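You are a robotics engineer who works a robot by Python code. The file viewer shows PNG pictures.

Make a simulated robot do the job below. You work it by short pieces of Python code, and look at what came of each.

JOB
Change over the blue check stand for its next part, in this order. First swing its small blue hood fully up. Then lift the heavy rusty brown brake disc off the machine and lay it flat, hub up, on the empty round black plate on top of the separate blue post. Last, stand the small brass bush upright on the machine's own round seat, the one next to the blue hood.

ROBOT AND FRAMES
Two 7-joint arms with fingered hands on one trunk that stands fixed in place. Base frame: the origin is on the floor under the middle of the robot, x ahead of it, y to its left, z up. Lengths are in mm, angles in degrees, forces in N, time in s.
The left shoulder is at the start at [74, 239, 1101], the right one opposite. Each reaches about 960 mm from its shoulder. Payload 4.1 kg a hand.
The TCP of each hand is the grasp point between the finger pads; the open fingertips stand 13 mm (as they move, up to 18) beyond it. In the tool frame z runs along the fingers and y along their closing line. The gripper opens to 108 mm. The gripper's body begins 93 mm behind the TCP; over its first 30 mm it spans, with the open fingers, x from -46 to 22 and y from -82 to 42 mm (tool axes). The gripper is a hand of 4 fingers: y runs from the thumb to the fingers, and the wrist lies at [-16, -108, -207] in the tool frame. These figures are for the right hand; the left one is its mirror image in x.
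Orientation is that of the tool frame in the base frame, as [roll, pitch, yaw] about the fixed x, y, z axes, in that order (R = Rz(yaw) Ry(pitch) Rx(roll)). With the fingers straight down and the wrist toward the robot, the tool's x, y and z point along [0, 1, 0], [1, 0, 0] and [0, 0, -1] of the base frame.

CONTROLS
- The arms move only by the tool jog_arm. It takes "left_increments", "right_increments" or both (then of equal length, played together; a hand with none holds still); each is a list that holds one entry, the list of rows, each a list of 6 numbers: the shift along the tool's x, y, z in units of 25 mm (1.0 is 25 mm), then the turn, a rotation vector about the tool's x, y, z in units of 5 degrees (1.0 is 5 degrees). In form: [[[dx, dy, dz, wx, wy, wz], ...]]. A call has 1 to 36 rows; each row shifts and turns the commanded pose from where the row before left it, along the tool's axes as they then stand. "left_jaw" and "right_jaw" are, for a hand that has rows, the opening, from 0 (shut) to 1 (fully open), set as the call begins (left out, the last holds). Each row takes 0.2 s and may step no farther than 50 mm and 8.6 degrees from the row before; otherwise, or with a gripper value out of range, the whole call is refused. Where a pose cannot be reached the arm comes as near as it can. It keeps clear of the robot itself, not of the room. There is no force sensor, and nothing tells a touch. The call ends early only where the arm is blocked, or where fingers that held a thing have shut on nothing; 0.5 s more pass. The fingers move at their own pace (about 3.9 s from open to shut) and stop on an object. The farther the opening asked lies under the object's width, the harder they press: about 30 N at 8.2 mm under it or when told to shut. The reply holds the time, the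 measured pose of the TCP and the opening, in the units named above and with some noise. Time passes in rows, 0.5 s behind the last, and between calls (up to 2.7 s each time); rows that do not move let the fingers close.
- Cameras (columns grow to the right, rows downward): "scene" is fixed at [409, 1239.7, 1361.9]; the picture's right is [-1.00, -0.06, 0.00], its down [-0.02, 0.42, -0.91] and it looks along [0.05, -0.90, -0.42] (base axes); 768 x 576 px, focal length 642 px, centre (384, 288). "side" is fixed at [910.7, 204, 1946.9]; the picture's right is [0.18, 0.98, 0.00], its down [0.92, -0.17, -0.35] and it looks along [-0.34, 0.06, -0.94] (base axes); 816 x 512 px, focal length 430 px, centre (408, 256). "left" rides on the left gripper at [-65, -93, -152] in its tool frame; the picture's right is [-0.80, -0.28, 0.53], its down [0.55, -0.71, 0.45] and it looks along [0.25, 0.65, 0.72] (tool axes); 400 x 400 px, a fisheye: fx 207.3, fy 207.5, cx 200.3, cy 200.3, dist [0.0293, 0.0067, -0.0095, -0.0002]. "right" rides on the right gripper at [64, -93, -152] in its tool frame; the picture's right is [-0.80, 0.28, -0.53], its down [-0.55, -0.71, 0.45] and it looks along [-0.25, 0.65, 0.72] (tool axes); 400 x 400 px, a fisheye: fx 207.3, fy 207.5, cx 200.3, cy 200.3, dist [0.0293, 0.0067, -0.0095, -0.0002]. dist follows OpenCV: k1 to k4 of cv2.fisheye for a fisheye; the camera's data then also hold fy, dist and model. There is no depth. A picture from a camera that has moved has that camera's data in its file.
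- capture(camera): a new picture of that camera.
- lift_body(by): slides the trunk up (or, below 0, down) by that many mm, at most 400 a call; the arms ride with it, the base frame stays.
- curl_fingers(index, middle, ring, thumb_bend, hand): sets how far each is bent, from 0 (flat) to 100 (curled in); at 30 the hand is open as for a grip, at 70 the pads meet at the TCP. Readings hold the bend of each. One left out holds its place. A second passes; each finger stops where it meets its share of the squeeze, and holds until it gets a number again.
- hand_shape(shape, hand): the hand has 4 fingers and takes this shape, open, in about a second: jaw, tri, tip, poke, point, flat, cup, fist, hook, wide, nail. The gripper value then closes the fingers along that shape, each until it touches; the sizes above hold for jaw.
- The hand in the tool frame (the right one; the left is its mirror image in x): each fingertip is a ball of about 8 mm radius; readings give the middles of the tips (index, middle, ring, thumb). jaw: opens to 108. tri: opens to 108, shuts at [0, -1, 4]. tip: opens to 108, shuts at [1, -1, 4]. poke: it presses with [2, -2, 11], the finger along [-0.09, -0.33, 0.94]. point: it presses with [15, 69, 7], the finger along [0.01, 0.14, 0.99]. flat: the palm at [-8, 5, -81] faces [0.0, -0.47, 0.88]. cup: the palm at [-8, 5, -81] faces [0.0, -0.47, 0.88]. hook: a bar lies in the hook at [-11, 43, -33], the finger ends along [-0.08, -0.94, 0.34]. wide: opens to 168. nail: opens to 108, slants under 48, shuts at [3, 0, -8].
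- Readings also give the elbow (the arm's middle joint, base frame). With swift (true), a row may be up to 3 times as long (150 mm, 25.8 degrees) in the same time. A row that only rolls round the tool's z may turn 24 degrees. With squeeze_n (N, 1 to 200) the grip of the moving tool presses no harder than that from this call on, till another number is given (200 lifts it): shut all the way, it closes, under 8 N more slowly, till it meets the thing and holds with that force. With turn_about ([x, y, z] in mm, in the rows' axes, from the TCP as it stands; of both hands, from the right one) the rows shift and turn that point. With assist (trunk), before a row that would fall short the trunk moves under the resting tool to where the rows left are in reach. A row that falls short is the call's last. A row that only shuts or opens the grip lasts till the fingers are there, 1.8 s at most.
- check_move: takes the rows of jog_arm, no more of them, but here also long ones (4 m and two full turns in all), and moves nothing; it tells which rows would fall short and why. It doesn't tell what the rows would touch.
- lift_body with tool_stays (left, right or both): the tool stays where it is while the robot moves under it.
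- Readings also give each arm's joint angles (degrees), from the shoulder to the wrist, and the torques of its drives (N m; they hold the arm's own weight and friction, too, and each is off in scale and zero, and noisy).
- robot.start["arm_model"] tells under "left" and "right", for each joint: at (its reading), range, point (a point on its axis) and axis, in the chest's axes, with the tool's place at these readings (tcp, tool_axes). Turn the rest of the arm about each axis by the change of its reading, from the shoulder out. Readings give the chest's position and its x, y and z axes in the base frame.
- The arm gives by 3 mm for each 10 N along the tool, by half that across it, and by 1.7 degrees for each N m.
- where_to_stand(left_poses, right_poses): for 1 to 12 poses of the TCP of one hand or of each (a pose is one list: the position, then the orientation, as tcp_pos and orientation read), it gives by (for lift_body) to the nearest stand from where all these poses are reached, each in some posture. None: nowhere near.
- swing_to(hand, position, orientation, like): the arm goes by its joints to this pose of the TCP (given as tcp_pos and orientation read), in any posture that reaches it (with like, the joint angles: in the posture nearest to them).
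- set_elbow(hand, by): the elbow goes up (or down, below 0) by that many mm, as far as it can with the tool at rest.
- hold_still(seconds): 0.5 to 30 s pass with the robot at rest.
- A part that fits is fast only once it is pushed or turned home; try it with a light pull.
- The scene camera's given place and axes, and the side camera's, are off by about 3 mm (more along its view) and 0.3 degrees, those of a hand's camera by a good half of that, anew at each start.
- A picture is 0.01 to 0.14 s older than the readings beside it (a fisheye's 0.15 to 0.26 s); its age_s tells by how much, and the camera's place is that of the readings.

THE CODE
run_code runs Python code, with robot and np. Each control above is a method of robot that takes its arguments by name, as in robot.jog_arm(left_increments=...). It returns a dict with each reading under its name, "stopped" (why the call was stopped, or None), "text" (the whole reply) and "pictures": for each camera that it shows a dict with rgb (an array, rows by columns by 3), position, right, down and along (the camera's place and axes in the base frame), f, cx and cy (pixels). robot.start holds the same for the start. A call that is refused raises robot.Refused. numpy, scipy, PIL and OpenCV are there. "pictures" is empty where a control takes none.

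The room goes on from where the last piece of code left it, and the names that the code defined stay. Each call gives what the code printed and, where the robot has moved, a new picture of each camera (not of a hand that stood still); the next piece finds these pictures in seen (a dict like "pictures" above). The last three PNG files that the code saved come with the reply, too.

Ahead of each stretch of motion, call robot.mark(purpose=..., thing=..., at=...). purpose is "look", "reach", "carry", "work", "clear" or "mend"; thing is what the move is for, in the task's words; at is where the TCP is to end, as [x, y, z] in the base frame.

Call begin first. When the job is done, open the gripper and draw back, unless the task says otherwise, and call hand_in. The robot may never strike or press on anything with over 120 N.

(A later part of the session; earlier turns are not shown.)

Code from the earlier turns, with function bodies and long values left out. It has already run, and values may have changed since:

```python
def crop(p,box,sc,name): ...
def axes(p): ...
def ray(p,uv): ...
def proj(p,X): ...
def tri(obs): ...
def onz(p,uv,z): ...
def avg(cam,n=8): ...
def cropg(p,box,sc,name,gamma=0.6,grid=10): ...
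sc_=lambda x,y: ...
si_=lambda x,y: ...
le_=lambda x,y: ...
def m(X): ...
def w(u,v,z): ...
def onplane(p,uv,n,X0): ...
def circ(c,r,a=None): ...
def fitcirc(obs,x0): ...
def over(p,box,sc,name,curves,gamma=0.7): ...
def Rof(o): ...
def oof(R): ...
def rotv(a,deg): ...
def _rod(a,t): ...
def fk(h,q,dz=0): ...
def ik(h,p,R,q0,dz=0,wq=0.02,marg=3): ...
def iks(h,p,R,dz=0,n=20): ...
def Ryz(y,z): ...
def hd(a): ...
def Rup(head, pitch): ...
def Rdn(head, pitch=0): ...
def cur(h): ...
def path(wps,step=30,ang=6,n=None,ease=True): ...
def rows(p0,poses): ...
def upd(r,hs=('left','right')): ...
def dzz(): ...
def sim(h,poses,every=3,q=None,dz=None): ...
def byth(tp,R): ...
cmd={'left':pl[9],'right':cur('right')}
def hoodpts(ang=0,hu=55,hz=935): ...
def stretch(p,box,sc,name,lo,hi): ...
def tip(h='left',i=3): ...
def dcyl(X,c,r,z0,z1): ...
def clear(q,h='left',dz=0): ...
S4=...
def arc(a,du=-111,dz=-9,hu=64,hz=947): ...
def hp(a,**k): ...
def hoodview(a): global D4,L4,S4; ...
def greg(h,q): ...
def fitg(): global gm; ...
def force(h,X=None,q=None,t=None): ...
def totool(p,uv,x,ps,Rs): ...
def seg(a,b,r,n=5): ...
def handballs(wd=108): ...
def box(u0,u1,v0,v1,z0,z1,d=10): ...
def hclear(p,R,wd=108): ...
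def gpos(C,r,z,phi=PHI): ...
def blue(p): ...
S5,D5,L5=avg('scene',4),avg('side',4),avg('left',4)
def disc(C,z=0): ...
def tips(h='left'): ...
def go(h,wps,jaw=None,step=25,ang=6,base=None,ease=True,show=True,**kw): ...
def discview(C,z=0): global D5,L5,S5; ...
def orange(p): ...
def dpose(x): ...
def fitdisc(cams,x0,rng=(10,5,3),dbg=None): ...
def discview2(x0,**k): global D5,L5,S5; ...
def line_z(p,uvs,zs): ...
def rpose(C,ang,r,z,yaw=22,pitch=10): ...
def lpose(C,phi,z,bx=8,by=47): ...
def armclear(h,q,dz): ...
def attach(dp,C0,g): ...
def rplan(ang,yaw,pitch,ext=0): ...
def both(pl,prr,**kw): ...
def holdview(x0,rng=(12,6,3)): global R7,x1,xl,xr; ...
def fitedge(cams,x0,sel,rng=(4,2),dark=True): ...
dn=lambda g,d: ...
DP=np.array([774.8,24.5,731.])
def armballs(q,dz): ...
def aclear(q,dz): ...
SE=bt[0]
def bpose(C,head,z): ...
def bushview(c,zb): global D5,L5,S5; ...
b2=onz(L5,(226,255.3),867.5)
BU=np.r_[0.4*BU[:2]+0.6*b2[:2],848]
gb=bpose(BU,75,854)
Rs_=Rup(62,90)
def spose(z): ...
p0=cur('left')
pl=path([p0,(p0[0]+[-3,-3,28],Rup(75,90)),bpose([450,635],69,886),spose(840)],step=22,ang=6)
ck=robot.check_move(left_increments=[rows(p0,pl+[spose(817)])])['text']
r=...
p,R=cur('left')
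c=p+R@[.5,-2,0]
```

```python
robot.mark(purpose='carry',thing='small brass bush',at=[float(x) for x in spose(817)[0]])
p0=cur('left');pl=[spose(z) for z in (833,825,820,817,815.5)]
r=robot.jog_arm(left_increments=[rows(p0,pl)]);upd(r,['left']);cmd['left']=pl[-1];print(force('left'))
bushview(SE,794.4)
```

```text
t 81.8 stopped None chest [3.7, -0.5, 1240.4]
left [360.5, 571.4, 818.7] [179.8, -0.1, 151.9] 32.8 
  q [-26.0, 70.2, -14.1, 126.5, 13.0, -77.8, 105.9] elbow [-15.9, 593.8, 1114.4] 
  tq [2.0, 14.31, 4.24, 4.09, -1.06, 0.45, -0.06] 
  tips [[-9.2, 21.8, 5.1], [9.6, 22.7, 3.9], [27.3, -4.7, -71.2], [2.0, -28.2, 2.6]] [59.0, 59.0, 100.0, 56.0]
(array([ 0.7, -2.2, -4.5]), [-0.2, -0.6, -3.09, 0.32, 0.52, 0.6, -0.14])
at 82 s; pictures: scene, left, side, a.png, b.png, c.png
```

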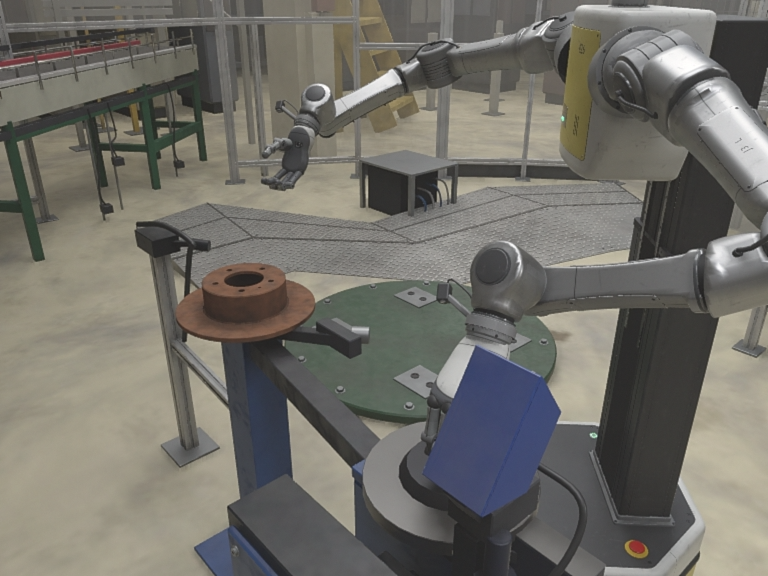

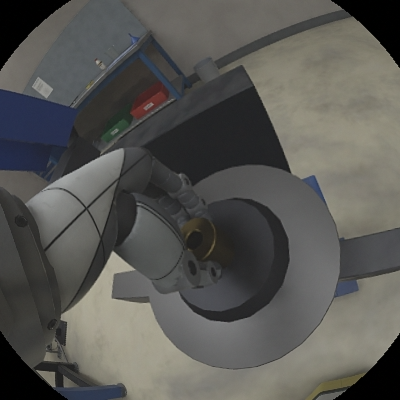

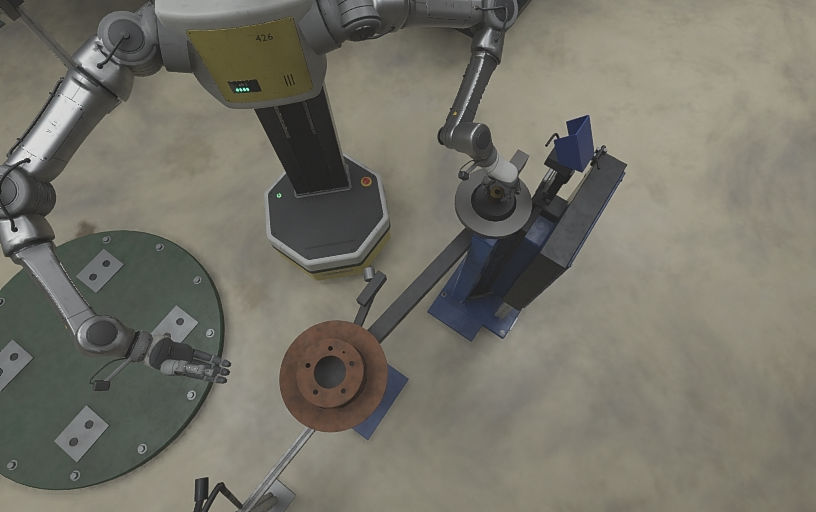

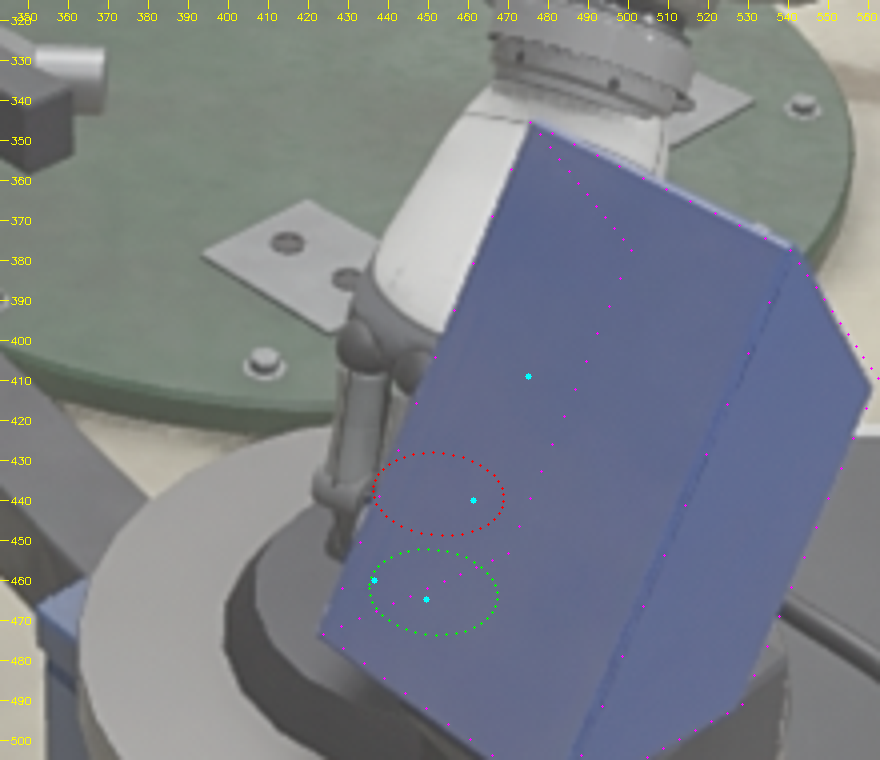

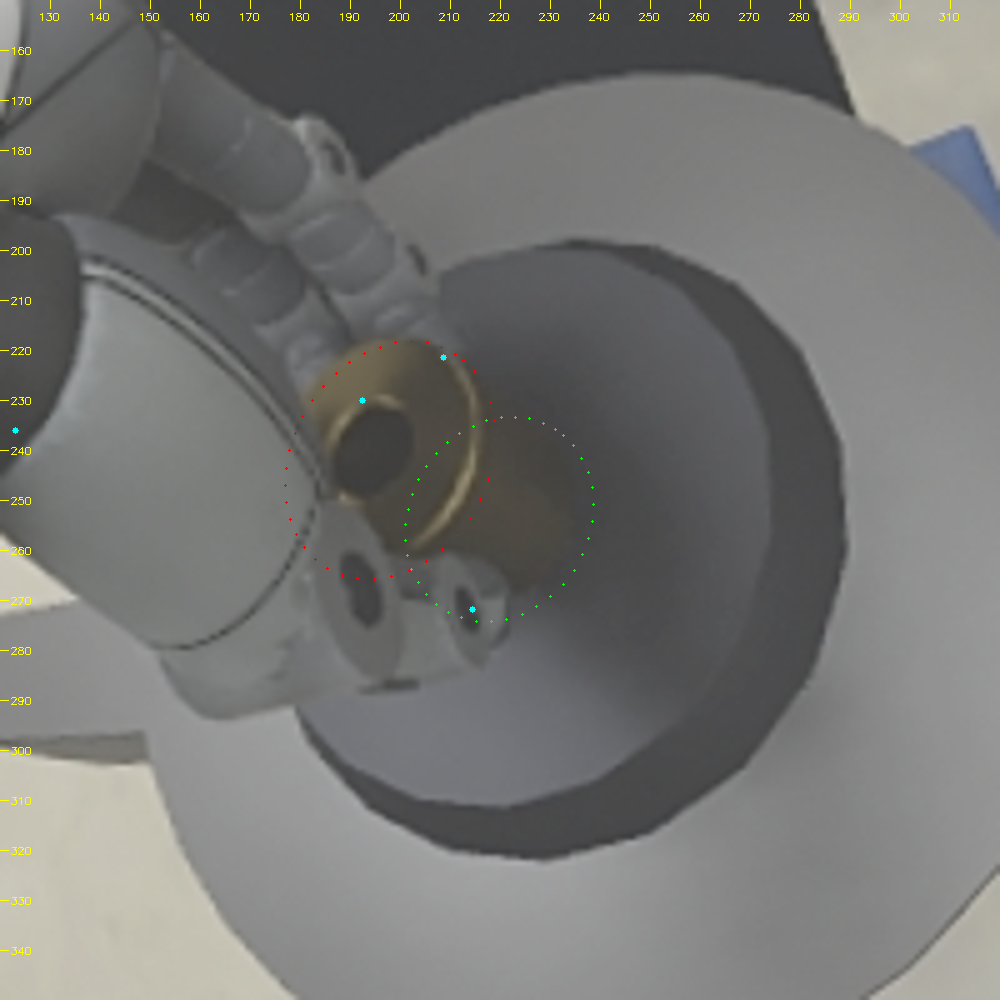

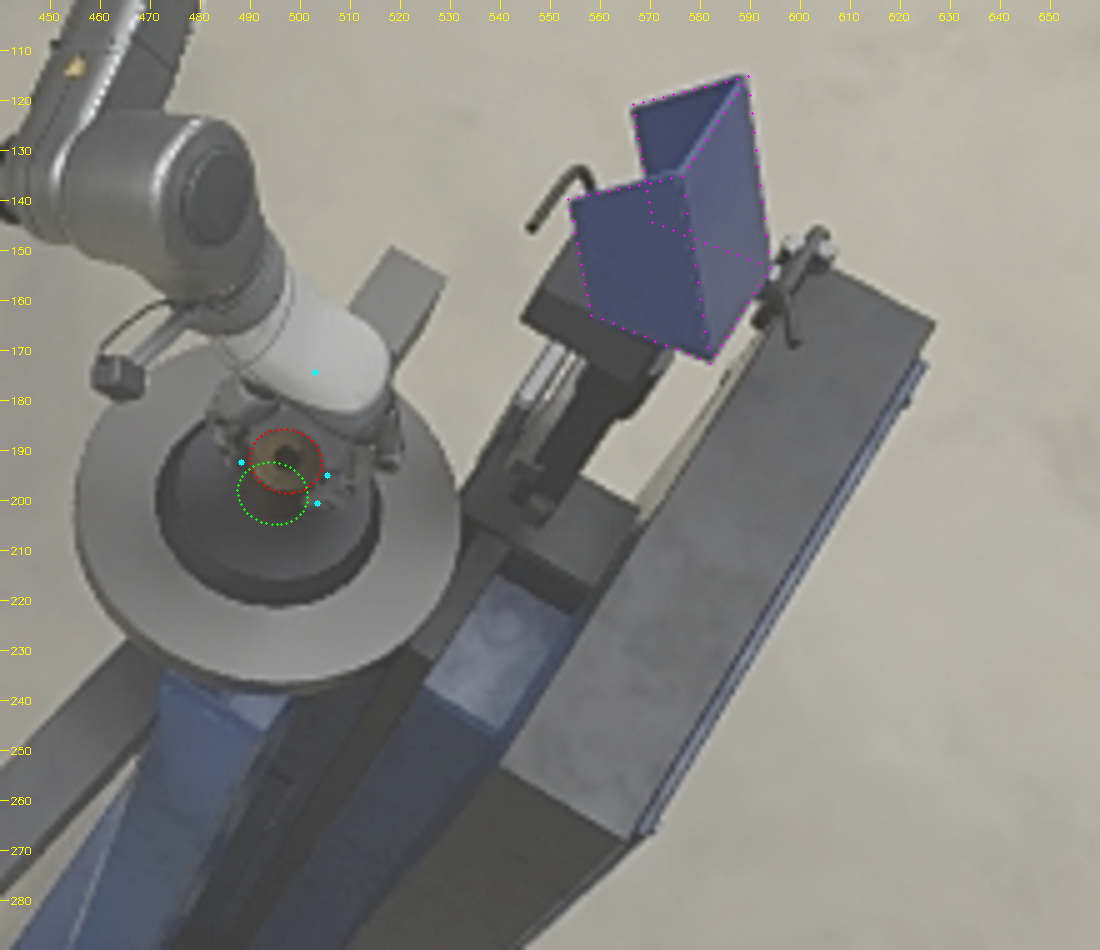

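```python
b=cmd['left'];end=(np.array([470,520,990.]),Rs_)
pl=[b]+path([b,(b[0]+[0,0,45],Rs_),end],step=24)
ck=robot.check_move(left_increments=[rows(b,pl)])['text'];print(ck[:200],[round(hclear(p,R)) for p,R in pl])
if 'every row is in reach' in ck:
    robot.mark(purpose='clear',thing='small brass bush',at=[float(x) for x in end[0]])
    r=robot.jog_arm(left_increments=[rows(b,pl)],left_jaw=0.85);upd(r)
x1=fitdisc([avg('scene',3),avg('side',3)],np.r_[DP,0,0],rng=(6,3))
bushview(SE,794.4)
cv=[circ([*SE[:2],794.4],21)[::3],circ([*SE[:2],834.4],21)[::3]]
a=proj(L5,[*SE[:2],810])[0].astype(int);print(a)
over(L5,(a[0]-80,a[1]-80,a[0]+80,a[1]+80),6,'b.png',cv)
print('hood change px',(blue(S5)^blue(S4)).sum())
```

```text
every row is in reach
left fingertips at the last pose, as now bent (base frame): [[489.0, 536.0, 985.0], [473.0, 546.0, 986.0], [445.0, 529.0, 1061.0], [456.0, 498.0, 987.0]] [67, 65, 62, 62, 64, 69, 75, 85, 99, 119, 140, 158, 167]
t 87.0 stopped None chest [4.9, 1.0, 1240.7]
left [470.2, 521.1, 989.7] [179.8, -0.1, 152.0] 91.8 
  q [3.9, 82.3, -15.0, 134.1, 41.1, -99.1, 106.8] elbow [113.4, 614.7, 1181.2] 
  tq [9.87, 16.0, 6.79, 1.83, -1.67, 0.3, -0.07] 
  tips [[-10.0, 53.7, 4.5], [10.2, 54.2, 4.4], [27.7, -7.1, -59.5], [5.9, -54.0, 3.4]] [36.0, 36.0, 95.0, 36.0]
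right [762.3, -189.4, 985.0] [-92.0, 0.0, -24.2] 44.1 
  q [61.3, 58.6, -79.7, 69.3, -34.2, 39.5, -79.7] elbow [360.1, -497.7, 1184.7] 
  tq [21.63, 13.15, 7.18, 0.2, 0.72, -0.24, -0.23] 
  tips [[8.0, 30.2, 4.3], [-10.0, 30.5, 4.9], [-26.5, 30.7, 0.7], [-3.7, -31.2, 3.0]] [53.0, 53.0, 53.0, 54.0]
disc [774.3  24.1 735.8   0.5  -0.3] n [115, 79] rms 0.45
[203 309]
hood change px 189
at 87 s; pictures: scene, left, side, a.png, c.png, b.png
```

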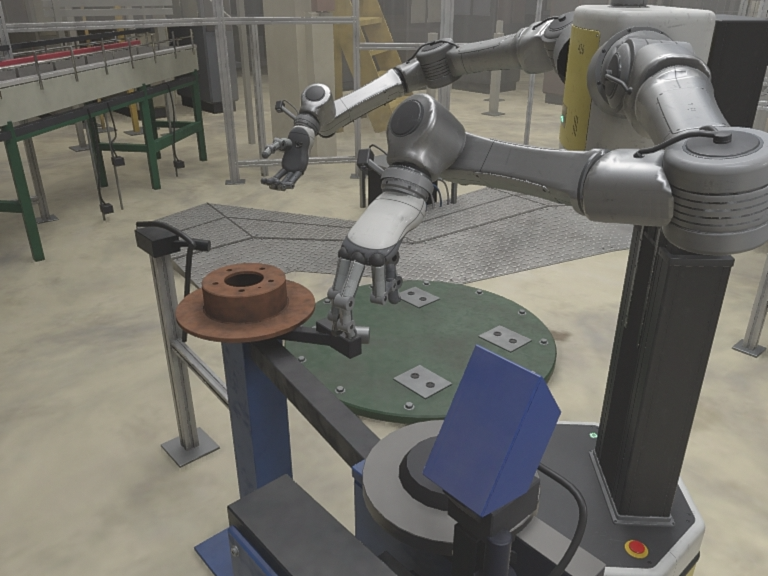

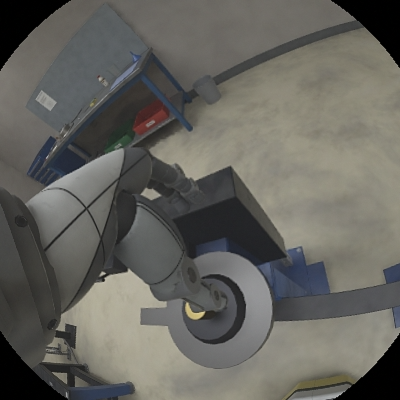

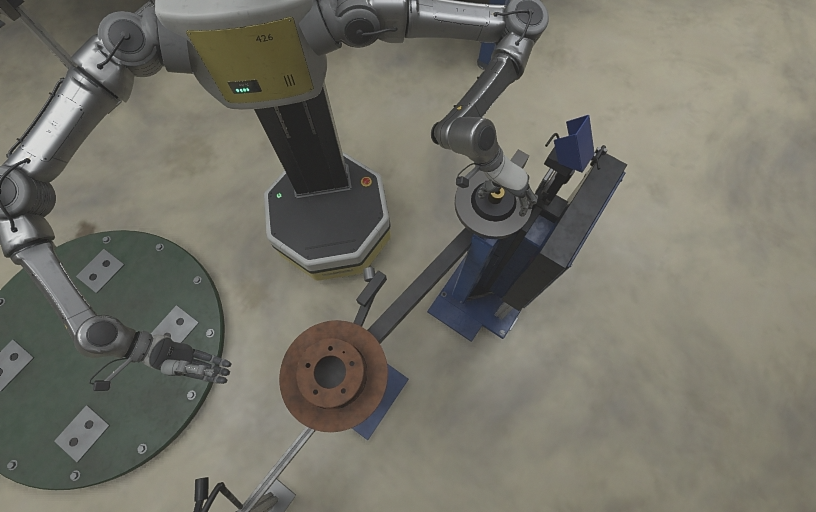

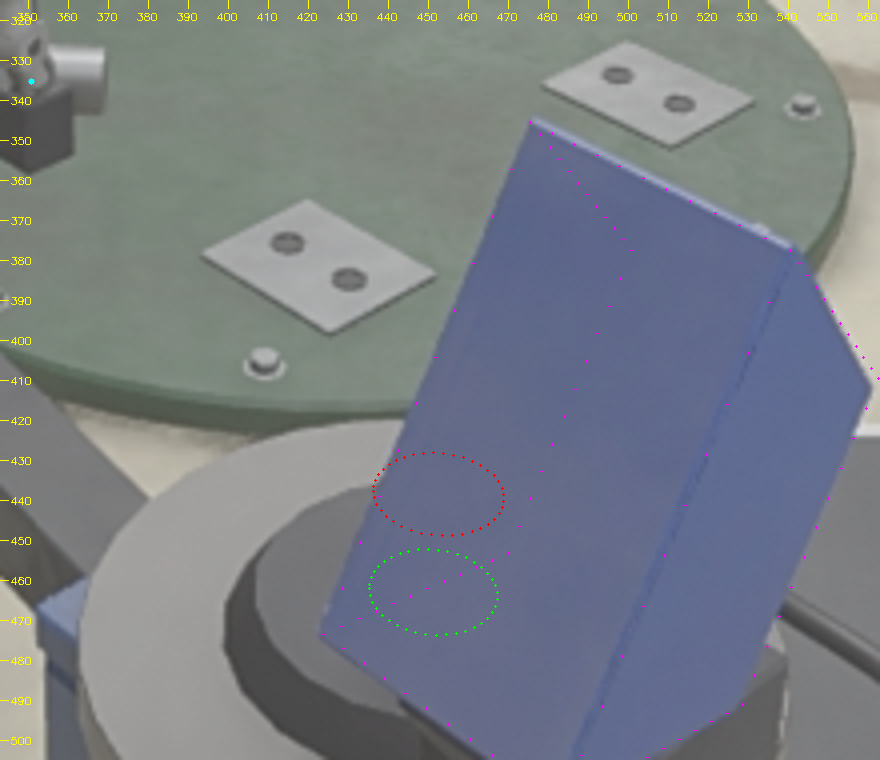

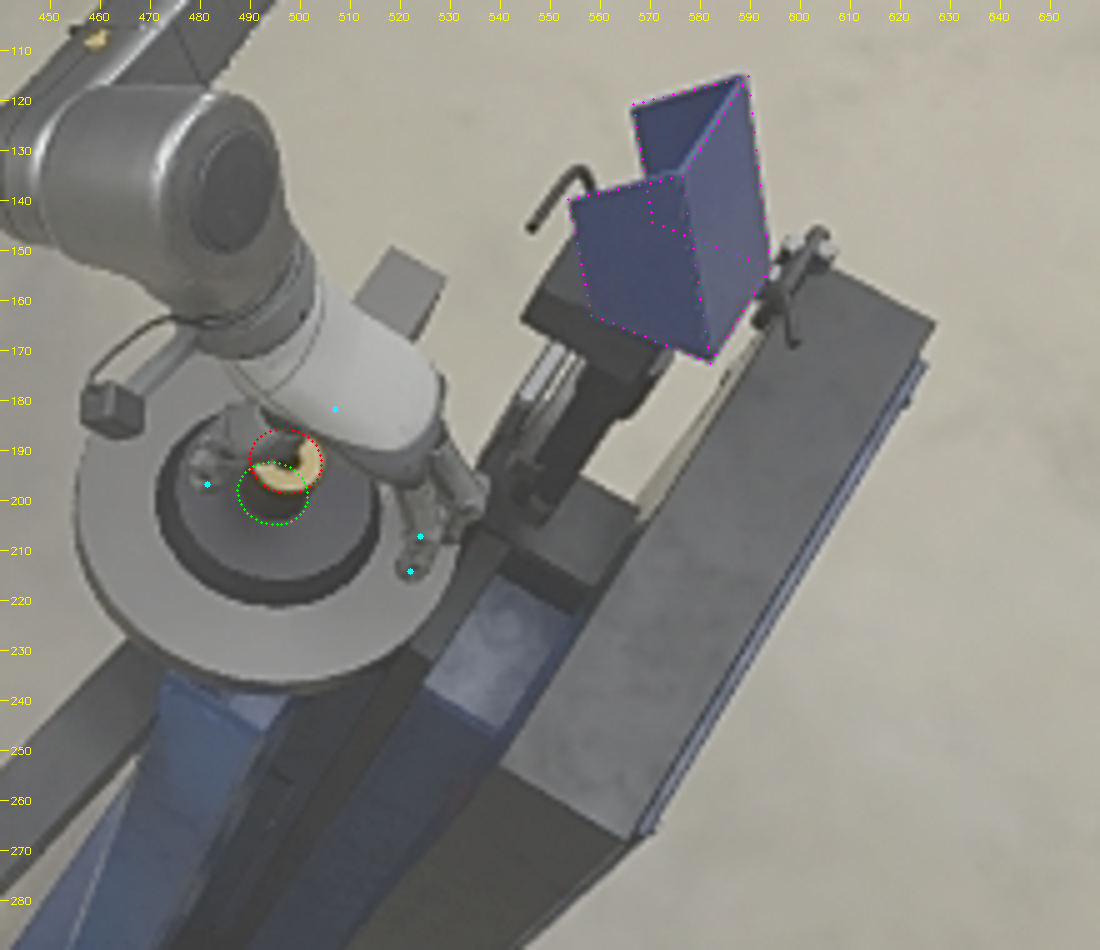

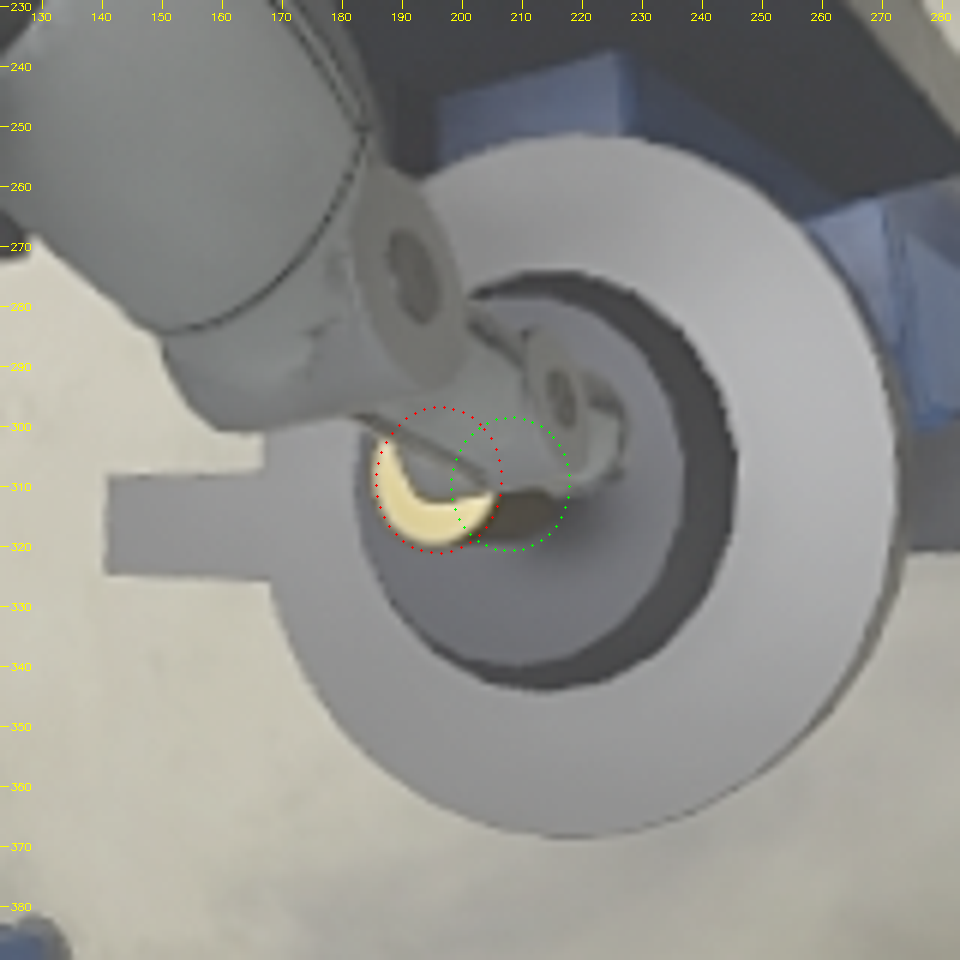

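Request:
hand_in()

```text
Handed in.
```

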